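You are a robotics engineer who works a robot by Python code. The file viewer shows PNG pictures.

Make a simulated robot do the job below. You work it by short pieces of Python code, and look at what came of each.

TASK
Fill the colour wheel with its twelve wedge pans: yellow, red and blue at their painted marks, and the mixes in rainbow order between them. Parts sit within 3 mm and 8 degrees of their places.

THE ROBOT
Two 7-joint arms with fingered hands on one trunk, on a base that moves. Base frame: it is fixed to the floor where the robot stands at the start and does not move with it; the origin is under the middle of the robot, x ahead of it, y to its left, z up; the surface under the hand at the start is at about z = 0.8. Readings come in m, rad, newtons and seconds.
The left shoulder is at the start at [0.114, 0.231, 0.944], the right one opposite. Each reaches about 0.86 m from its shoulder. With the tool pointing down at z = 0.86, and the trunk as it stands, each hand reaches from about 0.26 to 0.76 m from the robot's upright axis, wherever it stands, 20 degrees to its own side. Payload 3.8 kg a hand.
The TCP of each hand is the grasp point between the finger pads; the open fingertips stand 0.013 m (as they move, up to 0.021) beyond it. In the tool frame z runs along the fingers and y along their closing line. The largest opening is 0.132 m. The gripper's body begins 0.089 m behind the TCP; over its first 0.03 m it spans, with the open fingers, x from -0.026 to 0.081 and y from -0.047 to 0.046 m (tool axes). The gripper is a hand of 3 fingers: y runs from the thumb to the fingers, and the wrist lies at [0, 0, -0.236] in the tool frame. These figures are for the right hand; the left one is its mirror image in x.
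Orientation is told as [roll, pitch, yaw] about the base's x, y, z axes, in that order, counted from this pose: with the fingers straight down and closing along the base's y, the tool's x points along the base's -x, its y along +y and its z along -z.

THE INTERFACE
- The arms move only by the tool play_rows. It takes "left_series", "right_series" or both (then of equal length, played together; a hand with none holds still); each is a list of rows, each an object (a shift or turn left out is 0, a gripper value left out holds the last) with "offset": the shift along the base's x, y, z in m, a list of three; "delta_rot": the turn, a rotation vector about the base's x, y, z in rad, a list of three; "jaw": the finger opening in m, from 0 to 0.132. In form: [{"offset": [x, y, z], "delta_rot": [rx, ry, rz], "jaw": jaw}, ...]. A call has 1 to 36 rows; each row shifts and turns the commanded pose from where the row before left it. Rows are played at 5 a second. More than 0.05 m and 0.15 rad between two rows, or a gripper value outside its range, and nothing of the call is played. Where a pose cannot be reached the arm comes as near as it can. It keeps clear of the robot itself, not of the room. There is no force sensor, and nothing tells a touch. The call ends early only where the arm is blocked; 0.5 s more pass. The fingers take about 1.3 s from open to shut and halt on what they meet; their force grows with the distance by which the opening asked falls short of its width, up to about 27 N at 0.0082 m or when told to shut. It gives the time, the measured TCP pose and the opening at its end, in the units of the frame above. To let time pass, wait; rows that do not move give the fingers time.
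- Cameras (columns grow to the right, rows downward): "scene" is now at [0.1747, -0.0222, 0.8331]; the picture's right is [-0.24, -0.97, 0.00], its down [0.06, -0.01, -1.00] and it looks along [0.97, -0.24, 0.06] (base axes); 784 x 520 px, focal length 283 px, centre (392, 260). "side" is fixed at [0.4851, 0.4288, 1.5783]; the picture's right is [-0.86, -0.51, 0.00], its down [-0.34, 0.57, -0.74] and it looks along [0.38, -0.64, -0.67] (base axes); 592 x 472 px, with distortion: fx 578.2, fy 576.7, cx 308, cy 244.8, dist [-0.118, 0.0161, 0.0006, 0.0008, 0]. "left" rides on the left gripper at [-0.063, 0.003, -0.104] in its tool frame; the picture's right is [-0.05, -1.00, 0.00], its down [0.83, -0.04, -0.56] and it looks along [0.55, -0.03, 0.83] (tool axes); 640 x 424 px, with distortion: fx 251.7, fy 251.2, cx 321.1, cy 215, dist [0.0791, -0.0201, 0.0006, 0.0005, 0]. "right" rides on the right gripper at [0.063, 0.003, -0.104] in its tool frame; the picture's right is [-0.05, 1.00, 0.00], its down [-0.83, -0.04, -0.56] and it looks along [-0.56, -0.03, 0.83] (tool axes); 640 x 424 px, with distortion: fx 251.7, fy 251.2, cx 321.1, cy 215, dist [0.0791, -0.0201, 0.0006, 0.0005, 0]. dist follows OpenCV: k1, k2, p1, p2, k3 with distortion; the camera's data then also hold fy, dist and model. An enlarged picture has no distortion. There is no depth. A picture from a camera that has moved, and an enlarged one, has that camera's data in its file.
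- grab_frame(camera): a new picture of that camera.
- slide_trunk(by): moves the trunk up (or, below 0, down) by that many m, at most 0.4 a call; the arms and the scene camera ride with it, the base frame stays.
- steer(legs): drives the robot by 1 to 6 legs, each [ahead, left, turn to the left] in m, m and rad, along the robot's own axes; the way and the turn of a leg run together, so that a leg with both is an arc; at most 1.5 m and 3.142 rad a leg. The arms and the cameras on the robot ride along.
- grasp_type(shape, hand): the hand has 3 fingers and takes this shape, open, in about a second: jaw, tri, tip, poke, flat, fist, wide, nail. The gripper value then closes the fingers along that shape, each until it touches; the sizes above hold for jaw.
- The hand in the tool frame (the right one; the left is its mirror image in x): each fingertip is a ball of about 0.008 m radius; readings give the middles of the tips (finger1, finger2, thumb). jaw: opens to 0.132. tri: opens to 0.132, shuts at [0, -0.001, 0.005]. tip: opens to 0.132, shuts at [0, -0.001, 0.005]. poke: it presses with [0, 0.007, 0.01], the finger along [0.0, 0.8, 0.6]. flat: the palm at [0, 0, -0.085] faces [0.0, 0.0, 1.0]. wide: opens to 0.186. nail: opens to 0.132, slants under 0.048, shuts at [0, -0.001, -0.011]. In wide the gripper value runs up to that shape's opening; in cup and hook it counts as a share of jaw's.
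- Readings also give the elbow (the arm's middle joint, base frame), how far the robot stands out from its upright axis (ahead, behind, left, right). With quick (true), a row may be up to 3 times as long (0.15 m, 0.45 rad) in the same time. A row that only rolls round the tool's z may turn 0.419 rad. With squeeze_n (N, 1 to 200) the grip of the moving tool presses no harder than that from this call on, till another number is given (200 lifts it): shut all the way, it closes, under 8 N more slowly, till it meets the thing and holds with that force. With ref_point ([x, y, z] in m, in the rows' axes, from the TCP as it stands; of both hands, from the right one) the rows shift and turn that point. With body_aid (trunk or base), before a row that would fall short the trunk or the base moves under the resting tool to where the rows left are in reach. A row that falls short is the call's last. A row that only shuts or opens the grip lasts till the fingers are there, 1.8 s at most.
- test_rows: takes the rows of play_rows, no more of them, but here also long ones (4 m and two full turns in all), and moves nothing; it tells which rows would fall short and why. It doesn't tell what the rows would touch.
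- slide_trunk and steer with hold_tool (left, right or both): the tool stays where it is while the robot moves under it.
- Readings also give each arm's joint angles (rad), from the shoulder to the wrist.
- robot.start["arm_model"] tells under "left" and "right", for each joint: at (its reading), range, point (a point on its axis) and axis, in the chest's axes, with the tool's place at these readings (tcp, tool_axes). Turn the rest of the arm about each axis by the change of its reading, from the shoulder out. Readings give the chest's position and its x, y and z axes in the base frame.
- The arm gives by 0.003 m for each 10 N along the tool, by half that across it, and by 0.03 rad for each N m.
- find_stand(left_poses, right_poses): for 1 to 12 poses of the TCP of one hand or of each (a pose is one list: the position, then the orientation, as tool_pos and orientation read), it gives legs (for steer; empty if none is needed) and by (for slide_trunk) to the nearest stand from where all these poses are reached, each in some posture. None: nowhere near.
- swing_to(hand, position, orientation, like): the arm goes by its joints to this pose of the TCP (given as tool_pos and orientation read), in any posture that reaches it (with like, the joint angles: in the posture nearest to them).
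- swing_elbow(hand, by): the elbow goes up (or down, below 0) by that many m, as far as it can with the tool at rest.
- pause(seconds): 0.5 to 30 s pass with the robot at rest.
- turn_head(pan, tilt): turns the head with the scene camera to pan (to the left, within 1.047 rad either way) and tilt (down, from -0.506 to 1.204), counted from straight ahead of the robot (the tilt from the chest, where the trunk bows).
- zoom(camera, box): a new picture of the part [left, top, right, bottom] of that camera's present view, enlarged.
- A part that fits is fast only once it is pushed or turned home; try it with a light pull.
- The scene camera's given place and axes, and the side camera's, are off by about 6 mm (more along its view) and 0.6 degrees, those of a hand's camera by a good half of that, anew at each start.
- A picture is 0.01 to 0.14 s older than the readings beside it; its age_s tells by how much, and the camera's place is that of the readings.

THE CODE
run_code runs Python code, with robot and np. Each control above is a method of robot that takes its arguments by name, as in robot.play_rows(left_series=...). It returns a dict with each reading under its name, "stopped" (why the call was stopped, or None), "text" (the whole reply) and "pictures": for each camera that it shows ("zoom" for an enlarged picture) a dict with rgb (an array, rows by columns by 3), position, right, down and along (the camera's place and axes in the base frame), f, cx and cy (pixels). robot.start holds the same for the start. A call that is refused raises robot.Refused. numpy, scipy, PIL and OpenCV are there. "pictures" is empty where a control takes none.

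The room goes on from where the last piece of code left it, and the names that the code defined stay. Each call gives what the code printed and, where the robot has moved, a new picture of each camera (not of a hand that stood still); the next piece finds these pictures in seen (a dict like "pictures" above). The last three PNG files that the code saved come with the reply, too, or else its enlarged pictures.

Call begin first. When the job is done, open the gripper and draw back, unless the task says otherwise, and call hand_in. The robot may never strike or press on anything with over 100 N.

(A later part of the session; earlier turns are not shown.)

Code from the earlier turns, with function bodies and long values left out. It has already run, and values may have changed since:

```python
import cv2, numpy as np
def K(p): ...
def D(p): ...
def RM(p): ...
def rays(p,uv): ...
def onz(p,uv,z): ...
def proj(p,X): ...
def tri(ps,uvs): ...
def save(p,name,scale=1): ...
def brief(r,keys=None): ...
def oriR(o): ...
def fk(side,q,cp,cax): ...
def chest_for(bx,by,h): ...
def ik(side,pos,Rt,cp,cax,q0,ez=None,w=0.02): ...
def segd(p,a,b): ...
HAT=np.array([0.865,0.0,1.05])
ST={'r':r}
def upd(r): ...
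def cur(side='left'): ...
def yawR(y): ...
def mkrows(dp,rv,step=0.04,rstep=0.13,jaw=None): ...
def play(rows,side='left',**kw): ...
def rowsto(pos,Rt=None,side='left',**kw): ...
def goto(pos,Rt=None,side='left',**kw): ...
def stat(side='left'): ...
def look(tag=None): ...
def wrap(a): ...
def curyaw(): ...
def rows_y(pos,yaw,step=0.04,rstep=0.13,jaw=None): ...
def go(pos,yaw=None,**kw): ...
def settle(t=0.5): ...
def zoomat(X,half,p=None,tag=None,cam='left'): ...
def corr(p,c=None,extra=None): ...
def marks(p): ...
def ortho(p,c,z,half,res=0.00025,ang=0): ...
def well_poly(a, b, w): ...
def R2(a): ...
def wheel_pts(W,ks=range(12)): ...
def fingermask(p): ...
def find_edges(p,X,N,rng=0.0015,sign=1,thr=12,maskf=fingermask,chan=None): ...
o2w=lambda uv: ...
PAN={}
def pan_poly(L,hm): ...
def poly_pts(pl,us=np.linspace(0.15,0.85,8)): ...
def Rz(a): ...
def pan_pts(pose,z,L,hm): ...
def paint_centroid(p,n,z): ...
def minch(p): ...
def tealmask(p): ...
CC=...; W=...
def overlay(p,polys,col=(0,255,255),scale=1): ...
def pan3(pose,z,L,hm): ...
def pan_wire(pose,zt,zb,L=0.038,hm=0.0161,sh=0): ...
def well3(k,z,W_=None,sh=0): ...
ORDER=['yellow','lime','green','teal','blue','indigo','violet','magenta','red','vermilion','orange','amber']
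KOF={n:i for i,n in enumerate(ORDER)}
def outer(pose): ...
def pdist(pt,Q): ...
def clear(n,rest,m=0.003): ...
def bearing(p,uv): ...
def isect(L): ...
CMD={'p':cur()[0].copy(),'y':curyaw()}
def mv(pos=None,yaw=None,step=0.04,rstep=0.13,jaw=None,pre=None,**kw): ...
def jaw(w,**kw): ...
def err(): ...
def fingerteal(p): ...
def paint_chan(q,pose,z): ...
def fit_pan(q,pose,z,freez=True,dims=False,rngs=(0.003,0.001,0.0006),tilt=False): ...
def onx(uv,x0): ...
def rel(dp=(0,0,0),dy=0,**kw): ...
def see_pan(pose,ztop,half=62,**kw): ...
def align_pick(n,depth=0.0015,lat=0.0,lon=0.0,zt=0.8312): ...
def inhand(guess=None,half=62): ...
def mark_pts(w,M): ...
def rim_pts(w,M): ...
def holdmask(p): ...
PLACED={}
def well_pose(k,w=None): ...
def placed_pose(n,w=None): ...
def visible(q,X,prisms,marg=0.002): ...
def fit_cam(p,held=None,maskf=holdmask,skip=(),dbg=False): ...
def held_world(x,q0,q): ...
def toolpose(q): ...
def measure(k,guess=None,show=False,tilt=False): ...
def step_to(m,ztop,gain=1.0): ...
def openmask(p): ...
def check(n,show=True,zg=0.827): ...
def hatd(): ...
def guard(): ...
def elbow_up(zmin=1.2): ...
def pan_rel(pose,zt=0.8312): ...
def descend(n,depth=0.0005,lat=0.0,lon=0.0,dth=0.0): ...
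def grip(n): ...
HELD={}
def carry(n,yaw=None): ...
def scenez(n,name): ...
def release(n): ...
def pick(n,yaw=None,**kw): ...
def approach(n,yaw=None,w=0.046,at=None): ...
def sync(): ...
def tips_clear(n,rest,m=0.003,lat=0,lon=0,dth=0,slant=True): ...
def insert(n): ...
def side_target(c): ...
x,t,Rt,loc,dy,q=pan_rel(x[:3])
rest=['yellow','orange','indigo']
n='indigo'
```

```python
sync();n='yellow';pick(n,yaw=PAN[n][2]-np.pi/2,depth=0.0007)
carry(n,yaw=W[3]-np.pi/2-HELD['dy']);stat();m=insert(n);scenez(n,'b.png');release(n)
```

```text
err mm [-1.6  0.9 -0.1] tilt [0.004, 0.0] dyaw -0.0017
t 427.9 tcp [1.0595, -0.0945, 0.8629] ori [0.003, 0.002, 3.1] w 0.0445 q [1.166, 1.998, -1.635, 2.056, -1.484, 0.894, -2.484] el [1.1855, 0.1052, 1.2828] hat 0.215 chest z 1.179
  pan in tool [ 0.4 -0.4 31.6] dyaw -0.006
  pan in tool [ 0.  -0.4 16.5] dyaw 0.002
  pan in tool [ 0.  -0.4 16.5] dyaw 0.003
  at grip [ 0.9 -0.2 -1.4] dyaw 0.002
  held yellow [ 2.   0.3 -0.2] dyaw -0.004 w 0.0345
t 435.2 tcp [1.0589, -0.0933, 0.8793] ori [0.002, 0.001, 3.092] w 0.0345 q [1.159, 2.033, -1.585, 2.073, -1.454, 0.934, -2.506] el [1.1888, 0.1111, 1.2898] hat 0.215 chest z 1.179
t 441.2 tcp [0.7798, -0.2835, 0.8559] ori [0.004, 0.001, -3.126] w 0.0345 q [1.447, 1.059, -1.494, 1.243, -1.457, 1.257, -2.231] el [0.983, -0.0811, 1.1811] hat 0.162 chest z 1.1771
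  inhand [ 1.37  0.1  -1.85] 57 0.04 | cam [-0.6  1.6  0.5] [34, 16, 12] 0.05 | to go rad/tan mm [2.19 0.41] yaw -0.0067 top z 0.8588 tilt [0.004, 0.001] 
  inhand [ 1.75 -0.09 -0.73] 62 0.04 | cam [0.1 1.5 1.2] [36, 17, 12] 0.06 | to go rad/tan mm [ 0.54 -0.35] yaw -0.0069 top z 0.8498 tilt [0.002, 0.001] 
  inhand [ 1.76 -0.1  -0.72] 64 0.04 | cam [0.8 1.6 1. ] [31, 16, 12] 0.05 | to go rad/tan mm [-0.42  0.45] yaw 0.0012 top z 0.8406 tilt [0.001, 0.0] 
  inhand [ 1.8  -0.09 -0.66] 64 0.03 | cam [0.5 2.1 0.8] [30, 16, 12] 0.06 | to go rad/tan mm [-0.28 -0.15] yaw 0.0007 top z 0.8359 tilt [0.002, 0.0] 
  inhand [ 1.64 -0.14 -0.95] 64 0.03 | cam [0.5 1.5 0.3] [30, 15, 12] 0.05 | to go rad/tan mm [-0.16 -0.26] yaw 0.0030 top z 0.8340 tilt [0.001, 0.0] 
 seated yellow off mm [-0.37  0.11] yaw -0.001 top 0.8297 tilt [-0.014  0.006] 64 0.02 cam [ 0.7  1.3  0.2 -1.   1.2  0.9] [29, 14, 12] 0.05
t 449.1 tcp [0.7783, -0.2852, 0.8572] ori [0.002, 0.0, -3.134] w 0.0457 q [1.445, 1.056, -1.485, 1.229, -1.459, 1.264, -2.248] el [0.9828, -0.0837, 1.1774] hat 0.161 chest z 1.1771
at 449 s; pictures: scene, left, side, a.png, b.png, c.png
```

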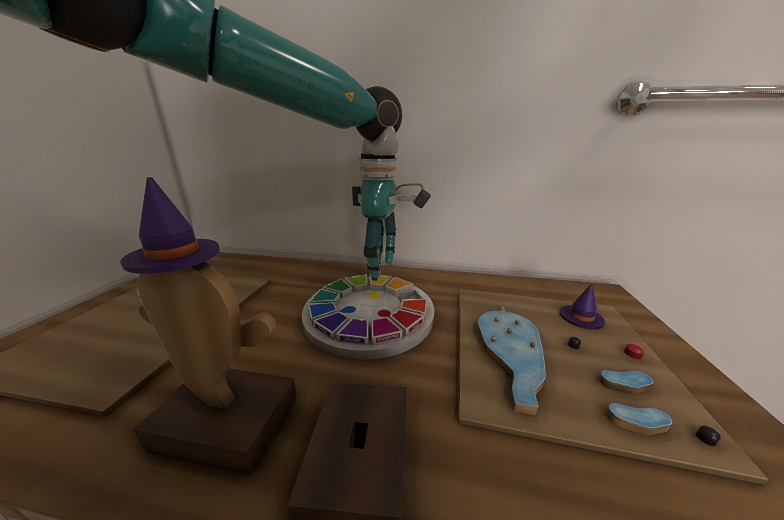

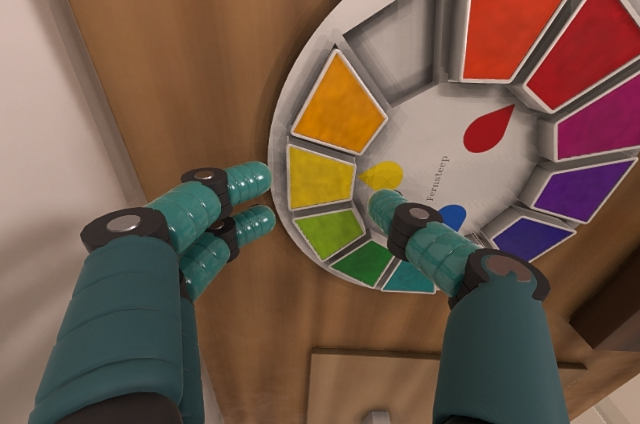

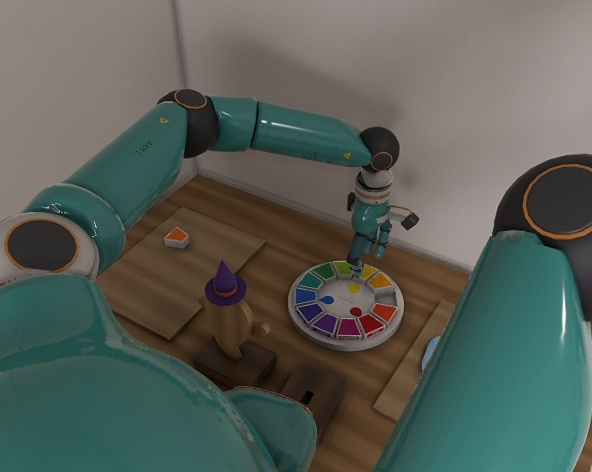

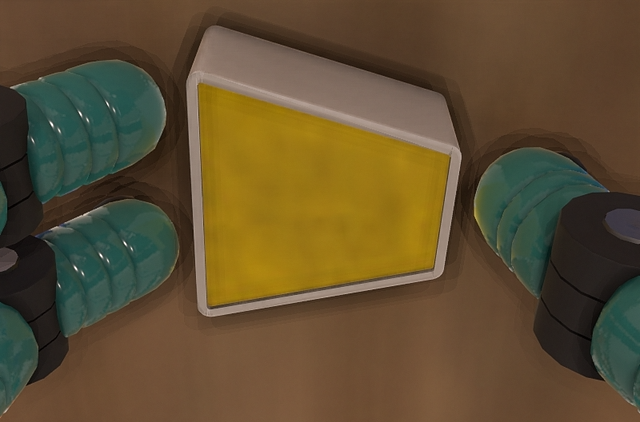

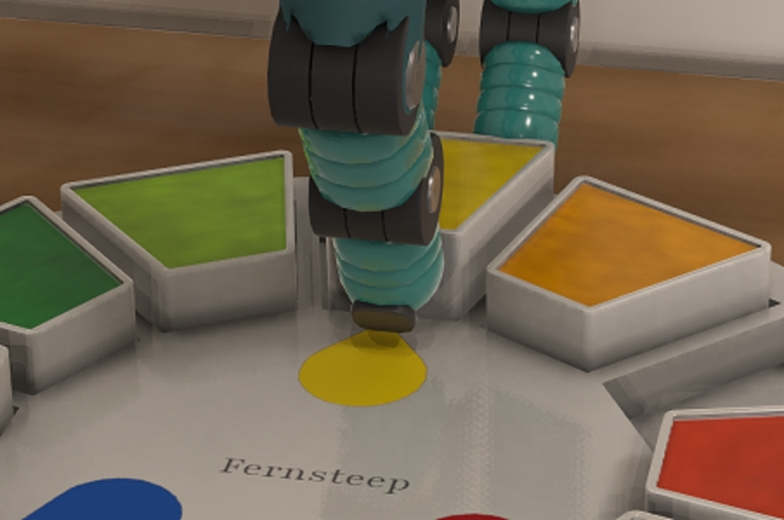

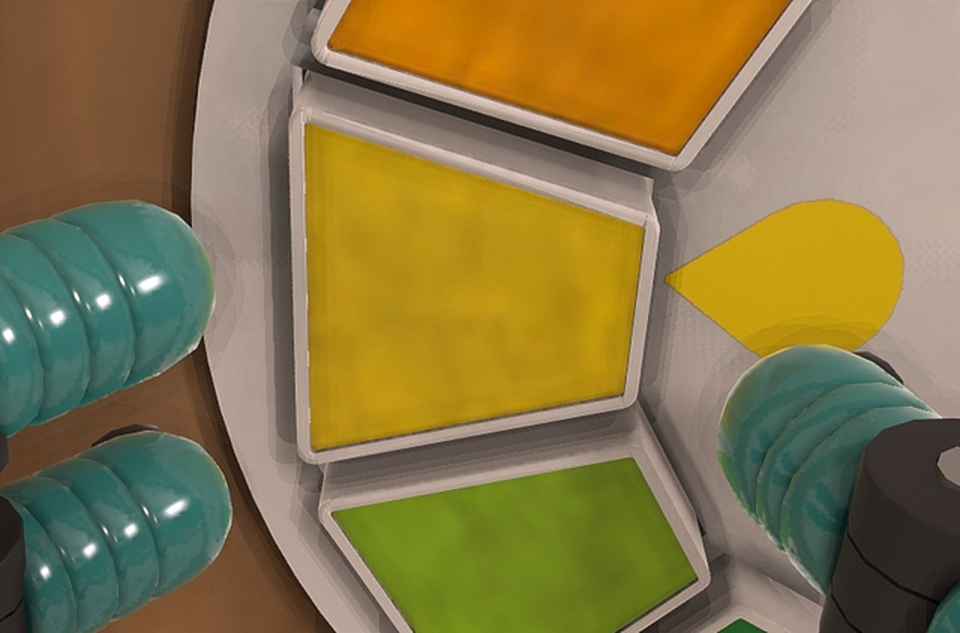

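```python
r=ST['r'];cp=np.array(r['chest position']);cax=r['chest axes'];wp=well_pose(10);print(wp)
qn=np.array(r['left_joint angles'])
for shift in [(0,0),(0.08,0),(0.12,0),(-0.1,0),(-0.16,0),(-0.2,0.0)]:
    for ez in (1.17,1.2,1.23,1.25):
        out=[]
        q_=qn.copy();q_[6]=0
        q,e,pts=ik('left',np.array([wp[0],wp[1],0.833]),yawR(-1.0),cp+[*shift,0],cax,q_,ez=ez,w=0.5)
        off=q[6]+1.0
        print(shift,ez,round(e,4),q.round(2),'el',pts[3].round(3),'q7+ %.2f q7- %.2f'%(2.101+off,-4.182+off),'hat',round(min(segd(HAT,pts[1],pts[3]),segd(HAT,pts[3],pts[5])),3))
```

```text
[ 0.7186 -0.2496  3.6721]
(0, 0) 1.17 0.0 [ 1.46  0.95 -1.53  1.3  -1.5   1.22  0.06] el [ 0.949 -0.088  1.17 ] q7+ 3.17 q7- -3.12 hat 0.144
(0, 0) 1.2 0.0 [ 1.6   0.94 -1.78  1.3  -1.34  1.09  0.04] el [ 0.935 -0.09   1.2  ] q7+ 3.14 q7- -3.14 hat 0.159
(0, 0) 1.23 0.0 [ 1.74  0.9  -2.04  1.3  -1.14  0.96 -0.01] el [ 0.914 -0.089  1.23 ] q7+ 3.09 q7- -3.19 hat 0.175
(0, 0) 1.25 0.0 [ 1.84  0.84 -2.24  1.29 -0.97  0.86 -0.08] el [ 0.893 -0.087  1.25 ] q7+ 3.02 q7- -3.26 hat 0.185
(0.08, 0) 1.17 0.0 [ 1.56  0.73 -1.63  1.08 -1.4   1.21  0.07] el [ 0.95 -0.09  1.17] q7+ 3.17 q7- -3.11 hat 0.156
(0.08, 0) 1.2 0.0 [ 1.69  0.7  -1.9   1.08 -1.17  1.08  0.03] el [ 0.934 -0.088  1.2  ] q7+ 3.13 q7- -3.15 hat 0.169
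(0.08, 0) 1.23 0.0 [ 1.83  0.63 -2.22  1.07 -0.86  0.94 -0.07] el [ 0.906 -0.08   1.23 ] q7+ 3.03 q7- -3.26 hat 0.181
(0.08, 0) 1.25 0.0 [ 1.93  0.52 -2.51  1.07 -0.5   0.84 -0.24] el [ 0.873 -0.068  1.25 ] q7+ 2.86 q7- -3.42 hat 0.19
(0.12, 0) 1.17 0.0 [ 1.62  0.59 -1.71  0.92 -1.3   1.2   0.03] el [ 0.945 -0.082  1.17 ] q7+ 3.13 q7- -3.15 hat 0.156
(0.12, 0) 1.2 0.0 [ 1.75  0.55 -2.03  0.91 -0.99  1.06 -0.04] el [ 0.925 -0.077  1.2  ] q7+ 3.07 q7- -3.22 hat 0.167
(0.12, 0) 1.23 0.0 [ 1.9   0.41 -2.51  0.91 -0.44  0.91 -0.24] el [ 0.883 -0.058  1.23 ] q7+ 2.86 q7- -3.42 hat 0.177
(0.12, 0) 1.25 0.0001 [ 1.91  0.39 -2.57  0.91 -0.37  0.9  -0.27] el [ 0.878 -0.055  1.232] q7+ 2.83 q7- -3.45 hat 0.177
(-0.1, 0) 1.17 0.0 [ 1.32  1.19 -1.41  1.45 -1.54  1.22 -0.04] el [ 0.931 -0.065  1.17 ] q7+ 3.06 q7- -3.22 hat 0.129
(-0.1, 0) 1.2 0.0 [ 1.48  1.2  -1.68  1.45 -1.42  1.1  -0.05] el [ 0.919 -0.07   1.2  ] q7+ 3.05 q7- -3.23 hat 0.149
(-0.1, 0) 1.23 0.0 [ 1.65  1.17 -1.96  1.45 -1.27  0.97 -0.08] el [ 0.9   -0.074  1.23 ] q7+ 3.02 q7- -3.27 hat 0.169
(-0.1, 0) 1.25 0.0 [ 1.77  1.12 -2.16  1.45 -1.14  0.88 -0.13] el [ 0.882 -0.076  1.25 ] q7+ 2.97 q7- -3.31 hat 0.183
(-0.16, 0) 1.17 0.0 [ 1.2   1.31 -1.32  1.49 -1.55  1.22 -0.14] el [ 0.912 -0.045  1.17 ] q7+ 2.96 q7- -3.32 hat 0.124
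(-0.16, 0) 1.2 0.0 [ 1.39  1.32 -1.61  1.49 -1.43  1.1  -0.15] el [ 0.9   -0.051  1.2  ] q7+ 2.95 q7- -3.33 hat 0.147
(-0.16, 0) 1.23 0.0 [ 1.6   1.3  -1.93  1.49 -1.3   0.97 -0.18] el [ 0.882 -0.058  1.23 ] q7+ 2.92 q7- -3.36 hat 0.172
(-0.16, 0) 1.25 0.0 [ 1.73  1.26 -2.14  1.48 -1.18  0.88 -0.22] el [ 0.866 -0.062  1.25 ] q7+ 2.88 q7- -3.40 hat 0.188
(-0.2, 0.0) 1.17 0.0 [ 1.11  1.38 -1.24  1.49 -1.55  1.22 -0.22] el [ 0.895 -0.03   1.17 ] q7+ 2.88 q7- -3.40 hat 0.122
(-0.2, 0.0) 1.2 0.0 [ 1.32  1.4  -1.56  1.49 -1.43  1.1  -0.23] el [ 0.884 -0.037  1.2  ] q7+ 2.87 q7- -3.41 hat 0.148
(-0.2, 0.0) 1.23 0.0 [ 1.56  1.38 -1.9   1.49 -1.3   0.97 -0.26] el [ 0.866 -0.045  1.23 ] q7+ 2.84 q7- -3.44 hat 0.173
(-0.2, 0.0) 1.25 0.0 [ 1.71  1.34 -2.14  1.48 -1.18  0.88 -0.3 ] el [ 0.85 -0.05  1.25] q7+ 2.80 q7- -3.48 hat 0.191
at 449 s; pictures: none, as the robot has not moved
```

```python
sync();n='orange';pick(n,depth=0.001)
mv([1.08,-0.21,0.89],step=0.03);guard()
yawF=wp[2]-np.pi/2-HELD['dy']
mv([1.0,-0.24,0.89],1.7,step=0.03);guard()
mv([wp[0]+0.2,wp[1],0.89],step=0.03);elbow_up(1.24);stat()
mv(None,yawF);settle();stat();guard()
```

```text
err mm [-0.4  1.4  0.1] tilt [0.002, 0.0] dyaw 0.0077
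t 454.8 tcp [1.1436, -0.1876, 0.8605] ori [0.002, 0.002, -1.536] w 0.0456 q [1.112, 1.847, -1.59, 1.517, -1.19, 0.976, -1.311] el [1.1741, 0.0651, 1.2562] hat 0.266 chest z 1.1773
  pan in tool [ 1.6  0.5 30.4] dyaw 0.003
  pan in tool [-0.1 -1.  15.9] dyaw -0.006
  pan in tool [-0.1 -1.  16. ] dyaw -0.006
  at grip [-0.1 -1.4 -0.9] dyaw 0.003
  held orange [-0.2 -0.2 -1.3] dyaw -0.010 w 0.034
t 462.0 tcp [1.1451, -0.1851, 0.8801] ori [0.002, 0.001, -1.535] w 0.034 q [1.11, 1.883, -1.548, 1.539, -1.192, 1.018, -1.309] el [1.1772, 0.0701, 1.2662] hat 0.268 chest z 1.1773
t 469.7 tcp [0.9185, -0.251, 0.8891] ori [-0.001, 0.001, 1.698] w 0.0337 q [1.473, 1.464, -1.625, 1.538, -1.37, 1.18, 2.463] el [1.091, -0.0314, 1.2345] hat 0.230 chest z 1.1781
t 471.5 tcp [0.9193, -0.2507, 0.8893] ori [0.001, 0.002, 2.111] w 0.0337 q [1.511, 1.464, -1.674, 1.541, -1.356, 1.162, 2.871] el [1.0903, -0.0308, 1.2375] hat 0.232 chest z 1.1784
at 471 s; pictures: scene, left, side, a.png
```

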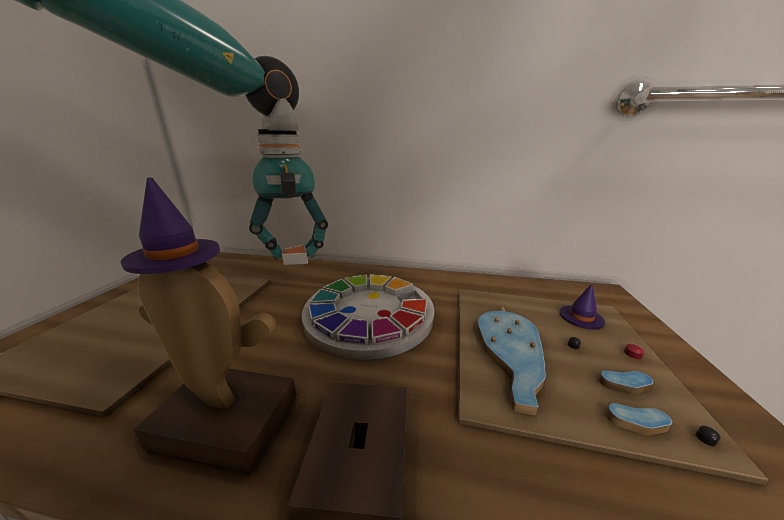

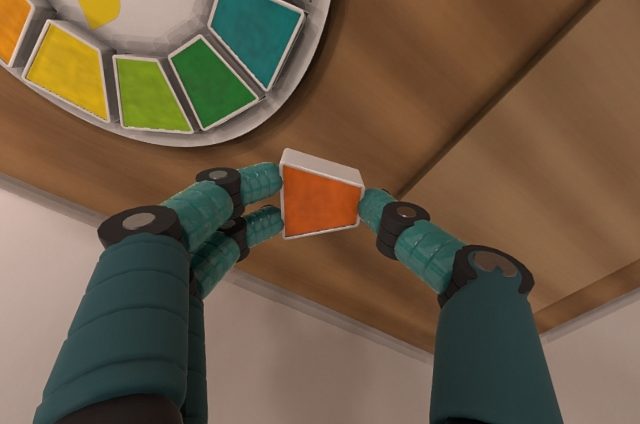

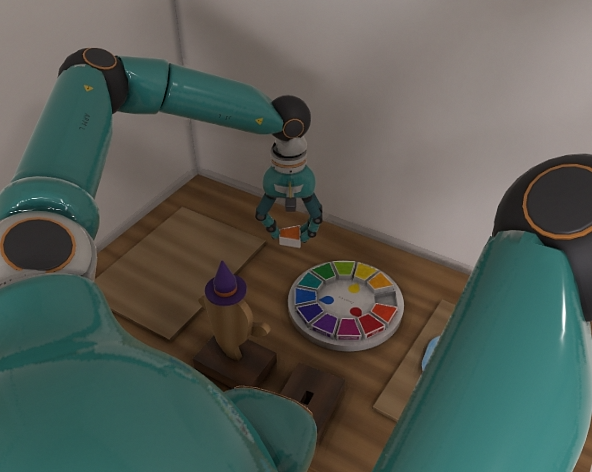

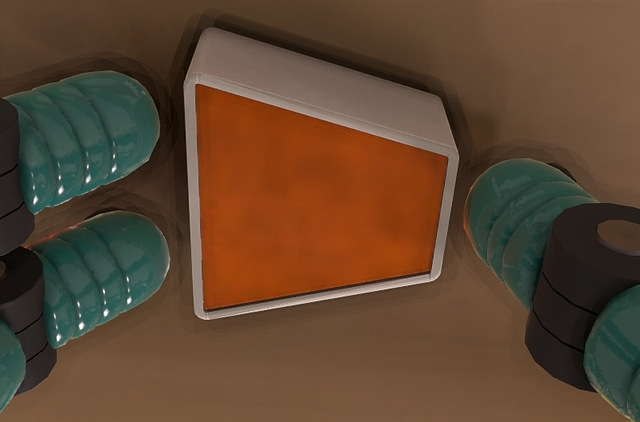

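```python
h=ST['r']['robot x, y, heading'][2];d=R2(h).T@np.array([-0.2,0.0])
r=upd(robot.steer(legs=[[float(d[0]),float(d[1]),0.0]]));print(r['stopped'],r['robot x, y, heading']);settle();stat()
CMD['p']=cur()[0].copy();CMD['y']=curyaw();guard()
off=yawR(yawF)@HELD['loc']
mv([wp[0]-off[0],wp[1]-off[1],0.88],yawF,step=0.012);mv([wp[0]-off[0],wp[1]-off[1],0.857],step=0.012);settle();stat();guard()
m=measure(10,HELD['loc'],show=True)
```

```text
None [0.5006, 0.3553, -1.999]
t 474.6 tcp [0.7167, -0.2499, 0.8897] ori [-0.001, 0.001, 2.11] w 0.0342 q [1.51, 1.466, -1.674, 1.543, -1.356, 1.161, 2.871] el [0.8857, -0.0273, 1.2387] hat 0.181 chest z 1.1785
t 476.5 tcp [0.7187, -0.2483, 0.8561] ori [-0.001, 0.001, 2.11] w 0.0342 q [1.45, 1.429, -1.684, 1.513, -1.372, 1.096, 2.868] el [0.8812, -0.036, 1.2228] hat 0.168 chest z 1.1785
  inhand [-0.54  0.05 -1.47] 60 0.04 | cam [0.7 1.9 1.7] [36, 16, 0] 0.04 | to go rad/tan mm [1.03 1.72] yaw -0.0016 top z 0.8587 tilt [-0.001, 0.001]
at 477 s; pictures: scene, right, left, side, a.png, b.png
```

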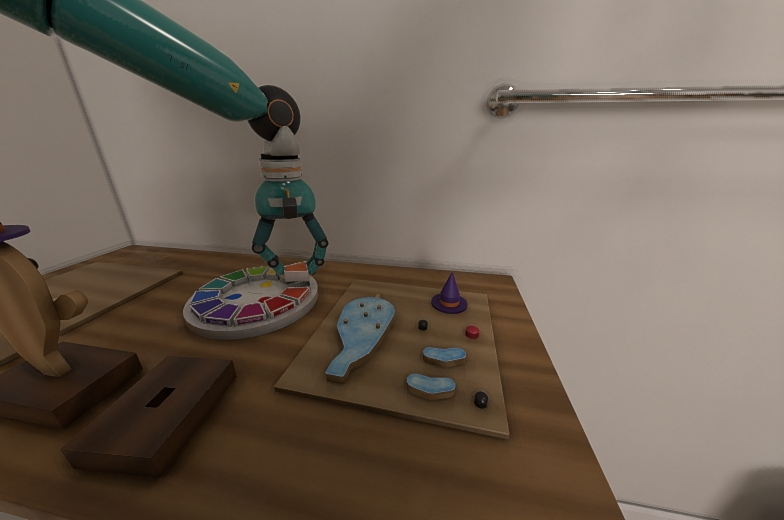

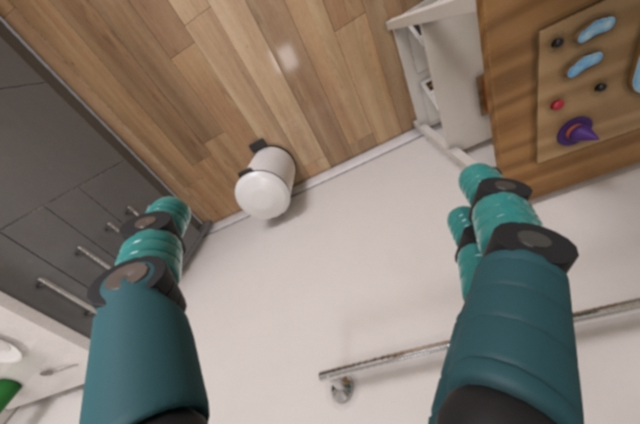

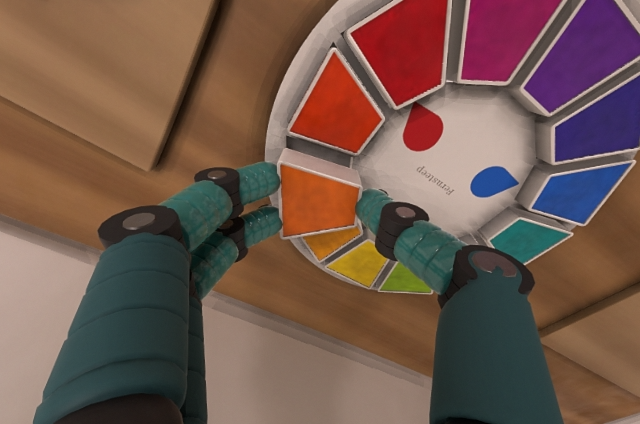

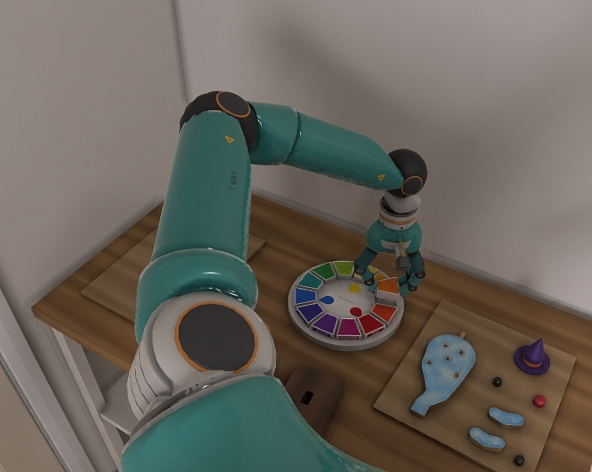

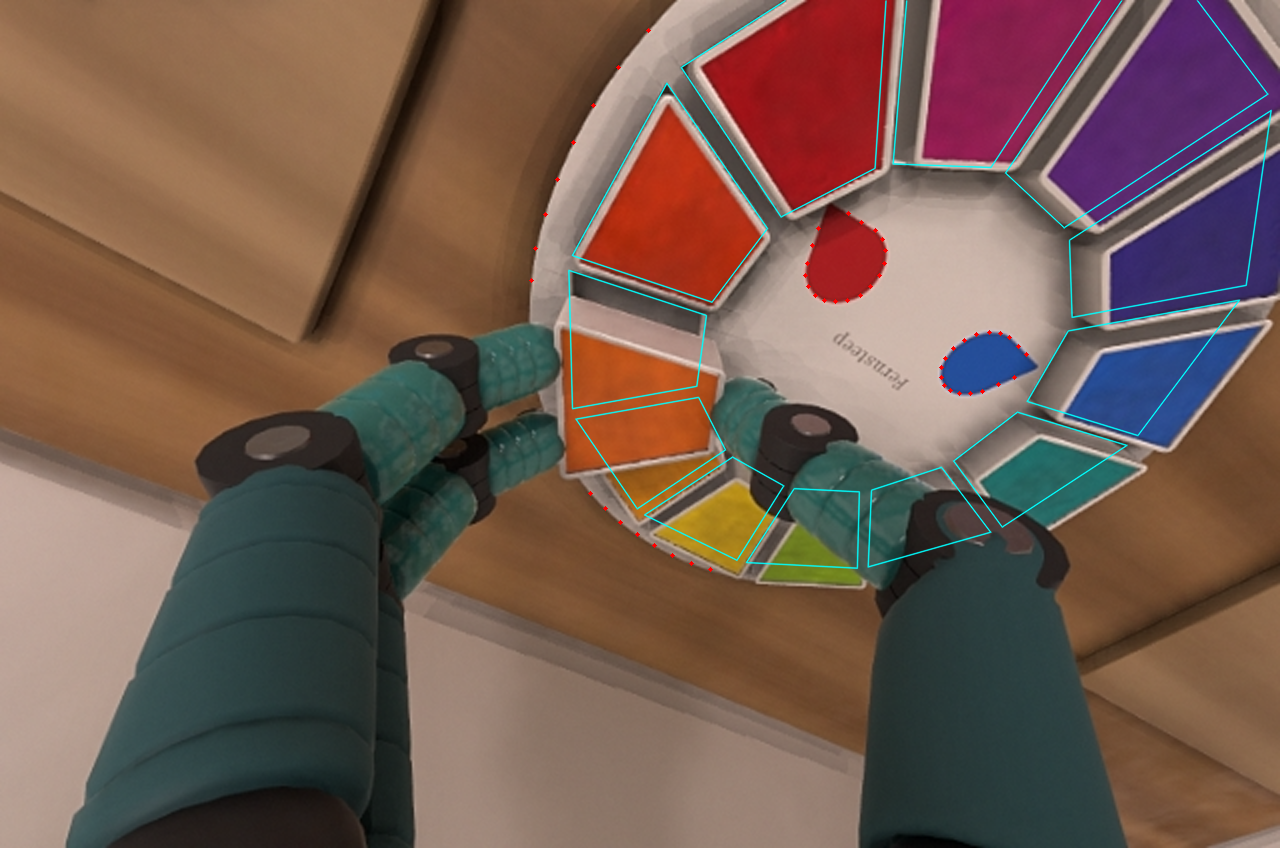

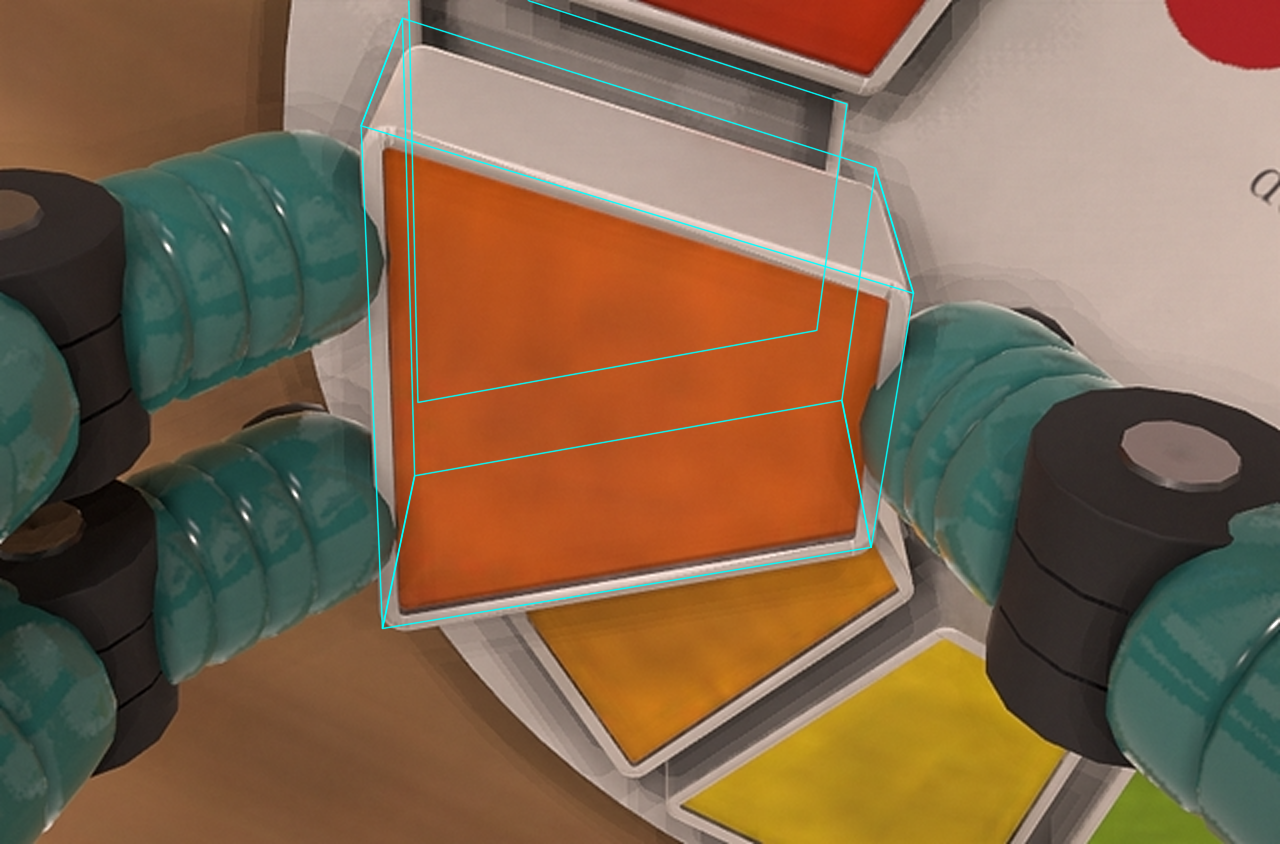

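```python
m=insert(n);scenez(n,'b.png');release(n)
```

```text
inhand [-0.54  0.05 -1.48] 60 0.04 | cam [0.7 1.9 1.6] [36, 16, 0] 0.04 | to go rad/tan mm [1.03 1.72] yaw -0.0015 top z 0.8587 tilt [-0.001, 0.001] 
  inhand [-0.52  0.04 -1.45] 60 0.04 | cam [1.1 0.7 0.3] [36, 16, 0] 0.03 | to go rad/tan mm [0.01 0.59] yaw -0.0009 top z 0.8511 tilt [-0.001, 0.001] 
  inhand [-0.21 -0.37 -1.03] 62 0.03 | cam [-0.   0.8  1.7] [36, 15, 0] 0.03 | to go rad/tan mm [ 0.66 -0.2 ] yaw -0.0025 top z 0.8403 tilt [-0.001, 0.001] 
  inhand [-0.22 -0.36 -1.05] 62 0.02 | cam [1.1 1.5 1.2] [36, 15, 0] 0.04 | to go rad/tan mm [ 0.7  -0.24] yaw -0.0026 top z 0.8392 tilt [-0.001, 0.001] 
  inhand [-0.24 -0.36 -1.08] 62 0.03 | cam [ 0.4  1.3 -1. ] [36, 15, 0] 0.03 | to go rad/tan mm [ 0.64 -0.19] yaw -0.0024 top z 0.8401 tilt [-0.001, 0.001] 
  inhand [-0.23 -0.36 -1.07] 62 0.03 | cam [1.2 1.1 0.6] [36, 16, 0] 0.04 | to go rad/tan mm [-0.33  0.05] yaw -0.0029 top z 0.8401 tilt [-0.001, 0.001] 
  inhand [-0.2  -0.36 -1.01] 62 0.02 | cam [0.1 0.5 1.5] [36, 15, 0] 0.03 | to go rad/tan mm [-0.32  0.07] yaw 0.0060 top z 0.8358 tilt [0.0, 0.003] 
  inhand [-0.23 -0.36 -1.06] 62 0.03 | cam [0.7 1.8 1.3] [36, 14, 0] 0.04 | to go rad/tan mm [-0.27  0.08] yaw 0.0059 top z 0.8338 tilt [0.0, 0.003] 
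 seated orange off mm [0.09 0.  ] yaw -0.006 top 0.8296 tilt [-0.017 -0.002] 64 0.01 cam [ 0.5  1.3  0.6  0.9 -0.2 -0.5] [36, 14] 0.04
t 487.2 tcp [0.7165, -0.2496, 0.856] ori [0.0, 0.003, 2.102] w 0.0442 q [1.443, 1.424, -1.672, 1.501, -1.374, 1.101, 2.854] el [0.8796, -0.0302, 1.2216] hat 0.167 chest z 1.1785
at 487 s; pictures: scene, left, side, b.png, c.png
```

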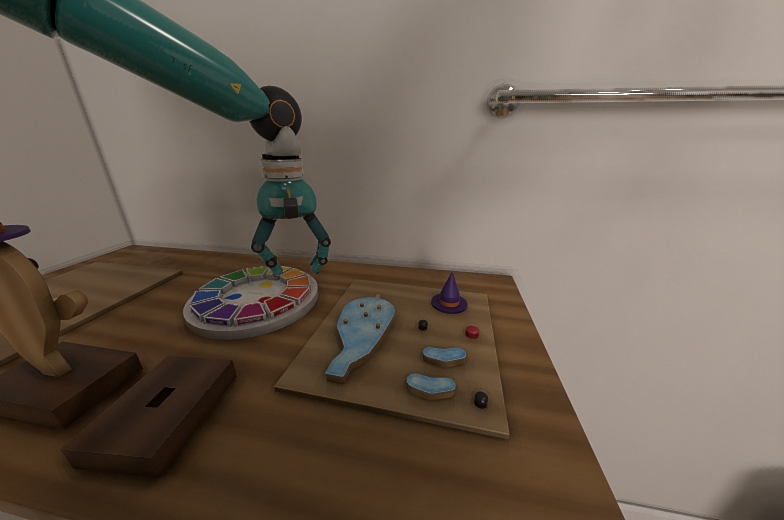

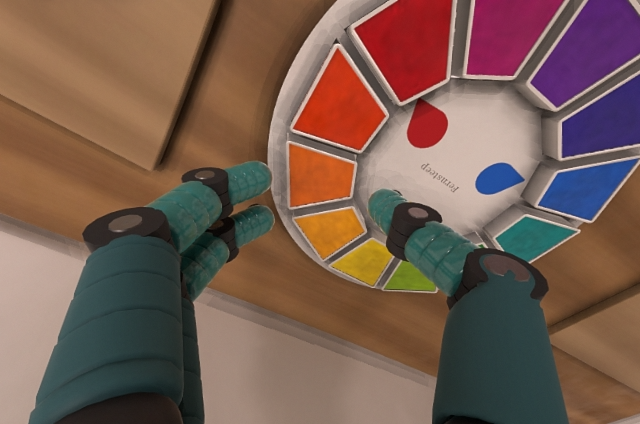

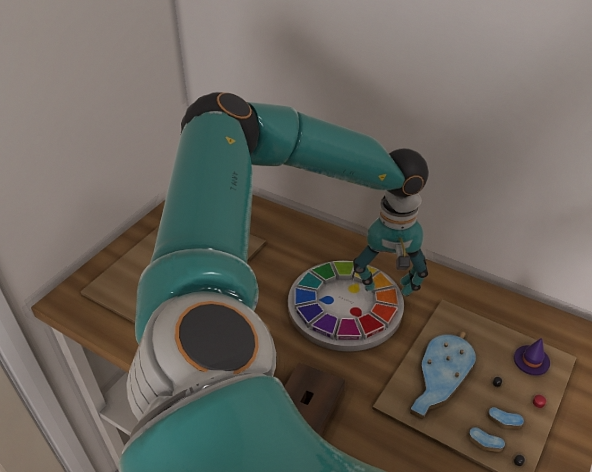

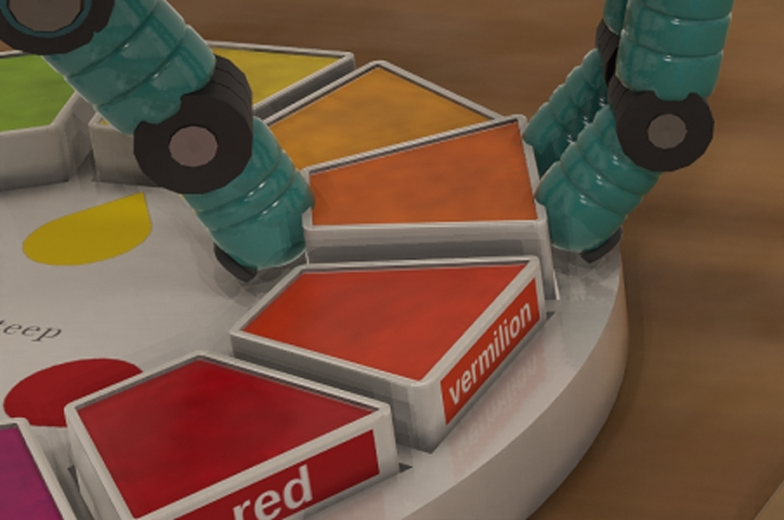

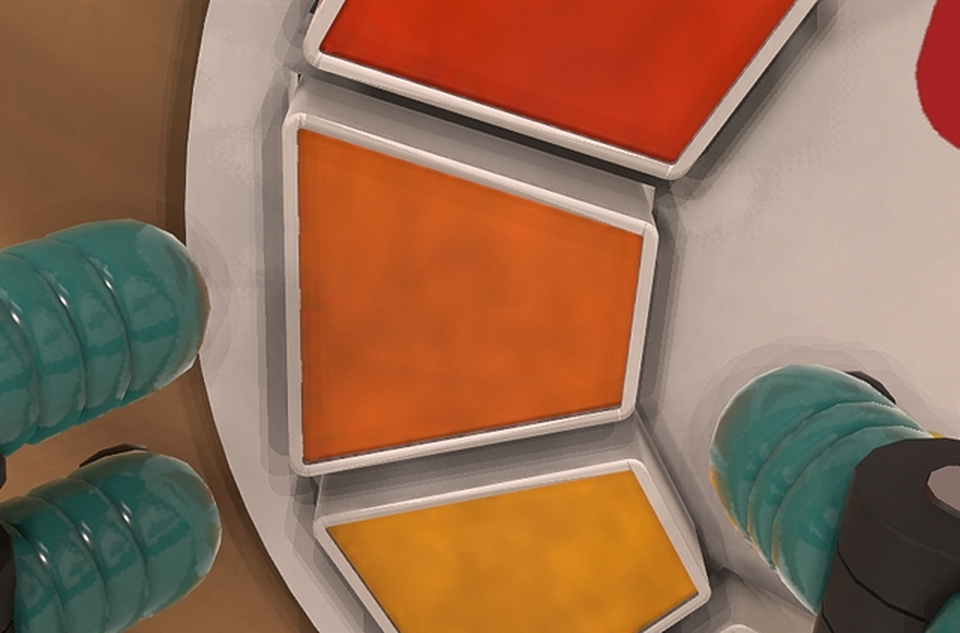

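```python
sync();mv([CMD['p'][0],CMD['p'][1],0.93]);mv([0.755,-0.185,0.95],1.9,jaw=0.132);settle(1.5);stat();guard()
p=look();q,ex,cnt,res2,uv=fit_cam(p,None,maskf=tealmask);print((ex*1000).round(1),cnt,res2)
for n in ORDER:
    wp=well_pose(KOF[n]);z=zoomat([*wp[:2],0.8295],38,p);zq=corr(z,CC,ex)
    x,nk,res=fit_pan(zq,wp,0.8295,rngs=(0.003,0.001,0.0006))
    print('%-10s off mm %s yaw deg %.1f top %.4f'%(n,(R2(wp[2]).T@(x[:2]-wp[:2])*1000).round(1),np.degrees(wrap(x[2]-wp[2])),x[3]),nk,round(res,2))
z=zoomat([*W[:2],0.825],125,p);save(ortho(corr(z,CC,ex),W[:2],0.8295,0.115,res=0.00028),'a.png')
```

```text
err mm [-1.5  2.7 -1.2] tilt [0.0, 0.003] dyaw -0.0043
t 490.4 tcp [0.7571, -0.1855, 0.9502] ori [0.0, 0.0, 1.907] w 0.1315 q [1.539, 1.747, -1.588, 1.84, -1.365, 1.267, 2.707] el [0.9422, 0.0325, 1.2697] hat 0.194 chest z 1.1785
[ 0.7  0.2 -1.4 -0.9 -0.1 -1.2] [54, 71] 0.053366896948958686
yellow     off mm [1.4 0.4] yaw deg 0.0 top 0.8287 64 0.05
lime       off mm [0.3 0. ] yaw deg 0.2 top 0.8308 61 0.03
green      off mm [ 1.6 -0.7] yaw deg -0.3 top 0.8277 64 0.03
teal       off mm [ 2.4 -1.9] yaw deg -0.0 top 0.8268 64 0.06
blue       off mm [ 1.6 -1.8] yaw deg 0.5 top 0.8276 64 0.01
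indigo     off mm [ 0.1 -1.4] yaw deg 0.0 top 0.8283 64 0.01
violet     off mm [-0.4 -0.7] yaw deg 0.3 top 0.8288 64 0.01
magenta    off mm [-0.5 -0. ] yaw deg -0.5 top 0.8292 64 0.04
red        off mm [-0.1  0.4] yaw deg -0.4 top 0.8287 64 0.02
vermilion  off mm [0.1 1. ] yaw deg 0.1 top 0.8288 64 0.02
orange     off mm [0.6 0.6] yaw deg -0.2 top 0.8289 64 0.02
amber      off mm [0.9 0.9] yaw deg 0.6 top 0.8288 64 0.02
at 490 s; pictures: scene, left, side, a.png
```

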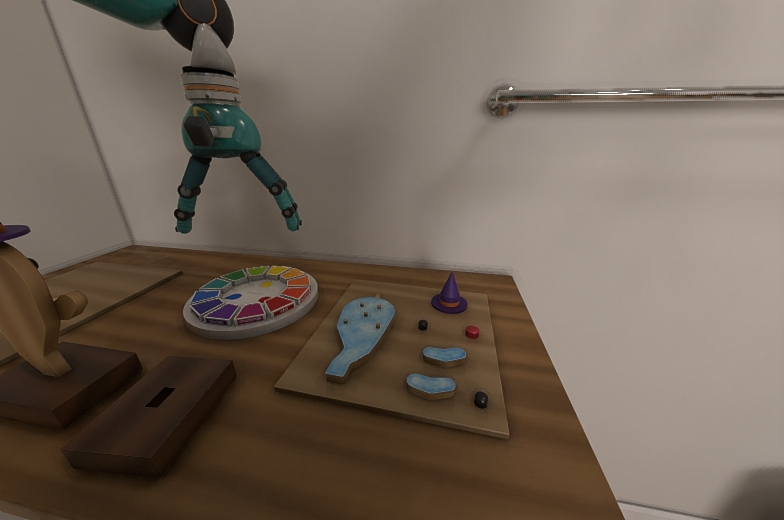

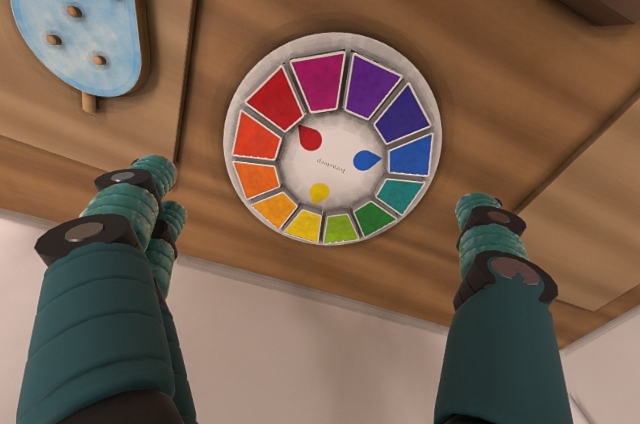

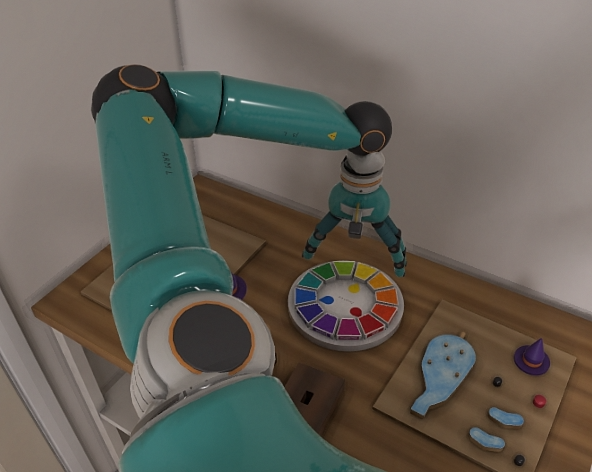

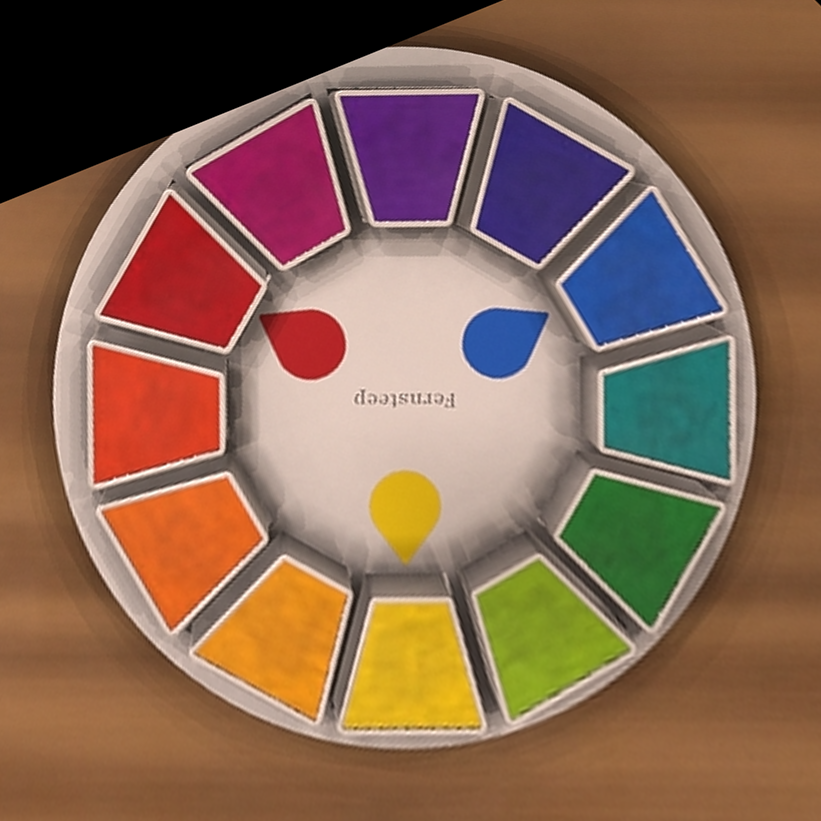

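```python
for n in ORDER:
    wp=well_pose(KOF[n]);z=zoomat([*wp[:2],0.8295],38,p);zq=corr(z,CC,ex)
    x,nk,res=fit_pan(zq,wp,0.8294,freez=False,rngs=(0.003,0.001,0.0008))
    print('%-10s off mm %s yaw deg %.1f | close-up top %.4f'%(n,(R2(wp[2]).T@(x[:2]-wp[:2])*1000).round(1),np.degrees(wrap(x[2]-wp[2])),PLACED[n][3]),nk,round(res,2))
mv([0.74,-0.2,1.12],0.5,step=0.03);stat()
h=ST['r']['robot x, y, heading'][2];d=R2(h).T@np.array([-0.08,0.3])
r=upd(robot.steer(legs=[[float(d[0]),float(d[1]),0.0]]));print(r['stopped'],r['robot x, y, heading']);stat()
r=upd(robot.turn_head(pan=0.6,tilt=0.4))
sp=robot.grab_frame(camera='scene')['pictures']['scene']
save(zoomat([0.78,-0.2136,0.82],26,sp,cam='scene'),'a.png',1.4)
save(zoomat([0.86,-0.1,0.88],110,sp,cam='scene'),'b.png',1.2)
print('hat tip expected at',proj(sp,[0.865,0,1.05]))
```

```text
yellow     off mm [0.9 0.3] yaw deg 0.0 | close-up top 0.8297 64 0.05
lime       off mm [1.2 0. ] yaw deg 0.1 | close-up top 0.8297 64 0.08
green      off mm [ 0.9 -0.3] yaw deg -0.3 | close-up top 0.8291 64 0.04
teal       off mm [ 1.3 -0.8] yaw deg -0.0 | close-up top 0.8290 64 0.04
blue       off mm [ 1.2 -1. ] yaw deg 0.6 | close-up top 0.8293 64 0.08
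indigo     off mm [ 0. -1.] yaw deg -0.0 | close-up top 0.8293 64 0.07
violet     off mm [-0.4 -0.6] yaw deg 0.3 | close-up top 0.8295 64 0.03
magenta    off mm [-0.5 -0.1] yaw deg -0.5 | close-up top 0.8293 64 0.04
red        off mm [-0.1  0.3] yaw deg -0.5 | close-up top 0.8292 64 0.04
vermilion  off mm [0.  0.7] yaw deg 0.1 | close-up top 0.8295 64 0.04
orange     off mm [0.4 0.4] yaw deg -0.2 | close-up top 0.8296 64 0.04
amber      off mm [0.6 0.7] yaw deg 0.6 | close-up top 0.8296 64 0.05
t 493.0 tcp [0.7403, -0.2008, 1.1217] ori [-0.002, -0.003, 0.505] w 0.1315 q [1.73, 1.677, -1.335, 1.625, -1.26, 1.745, 1.285] el [0.9239, 0.0237, 1.3008] hat 0.236 chest z 1.1816
None [0.4179, 0.6625, -1.994]
t 496.0 tcp [0.6608, 0.0969, 1.1214] ori [-0.002, -0.002, 0.509] w 0.1315 q [1.728, 1.681, -1.335, 1.628, -1.262, 1.744, 1.288] el [0.8443, 0.325, 1.3002] hat 0.236 chest z 1.1809
hat tip expected at [[175.2269 155.7829]]
at 497 s; pictures: scene, right, left, side, a.png, b.png
```

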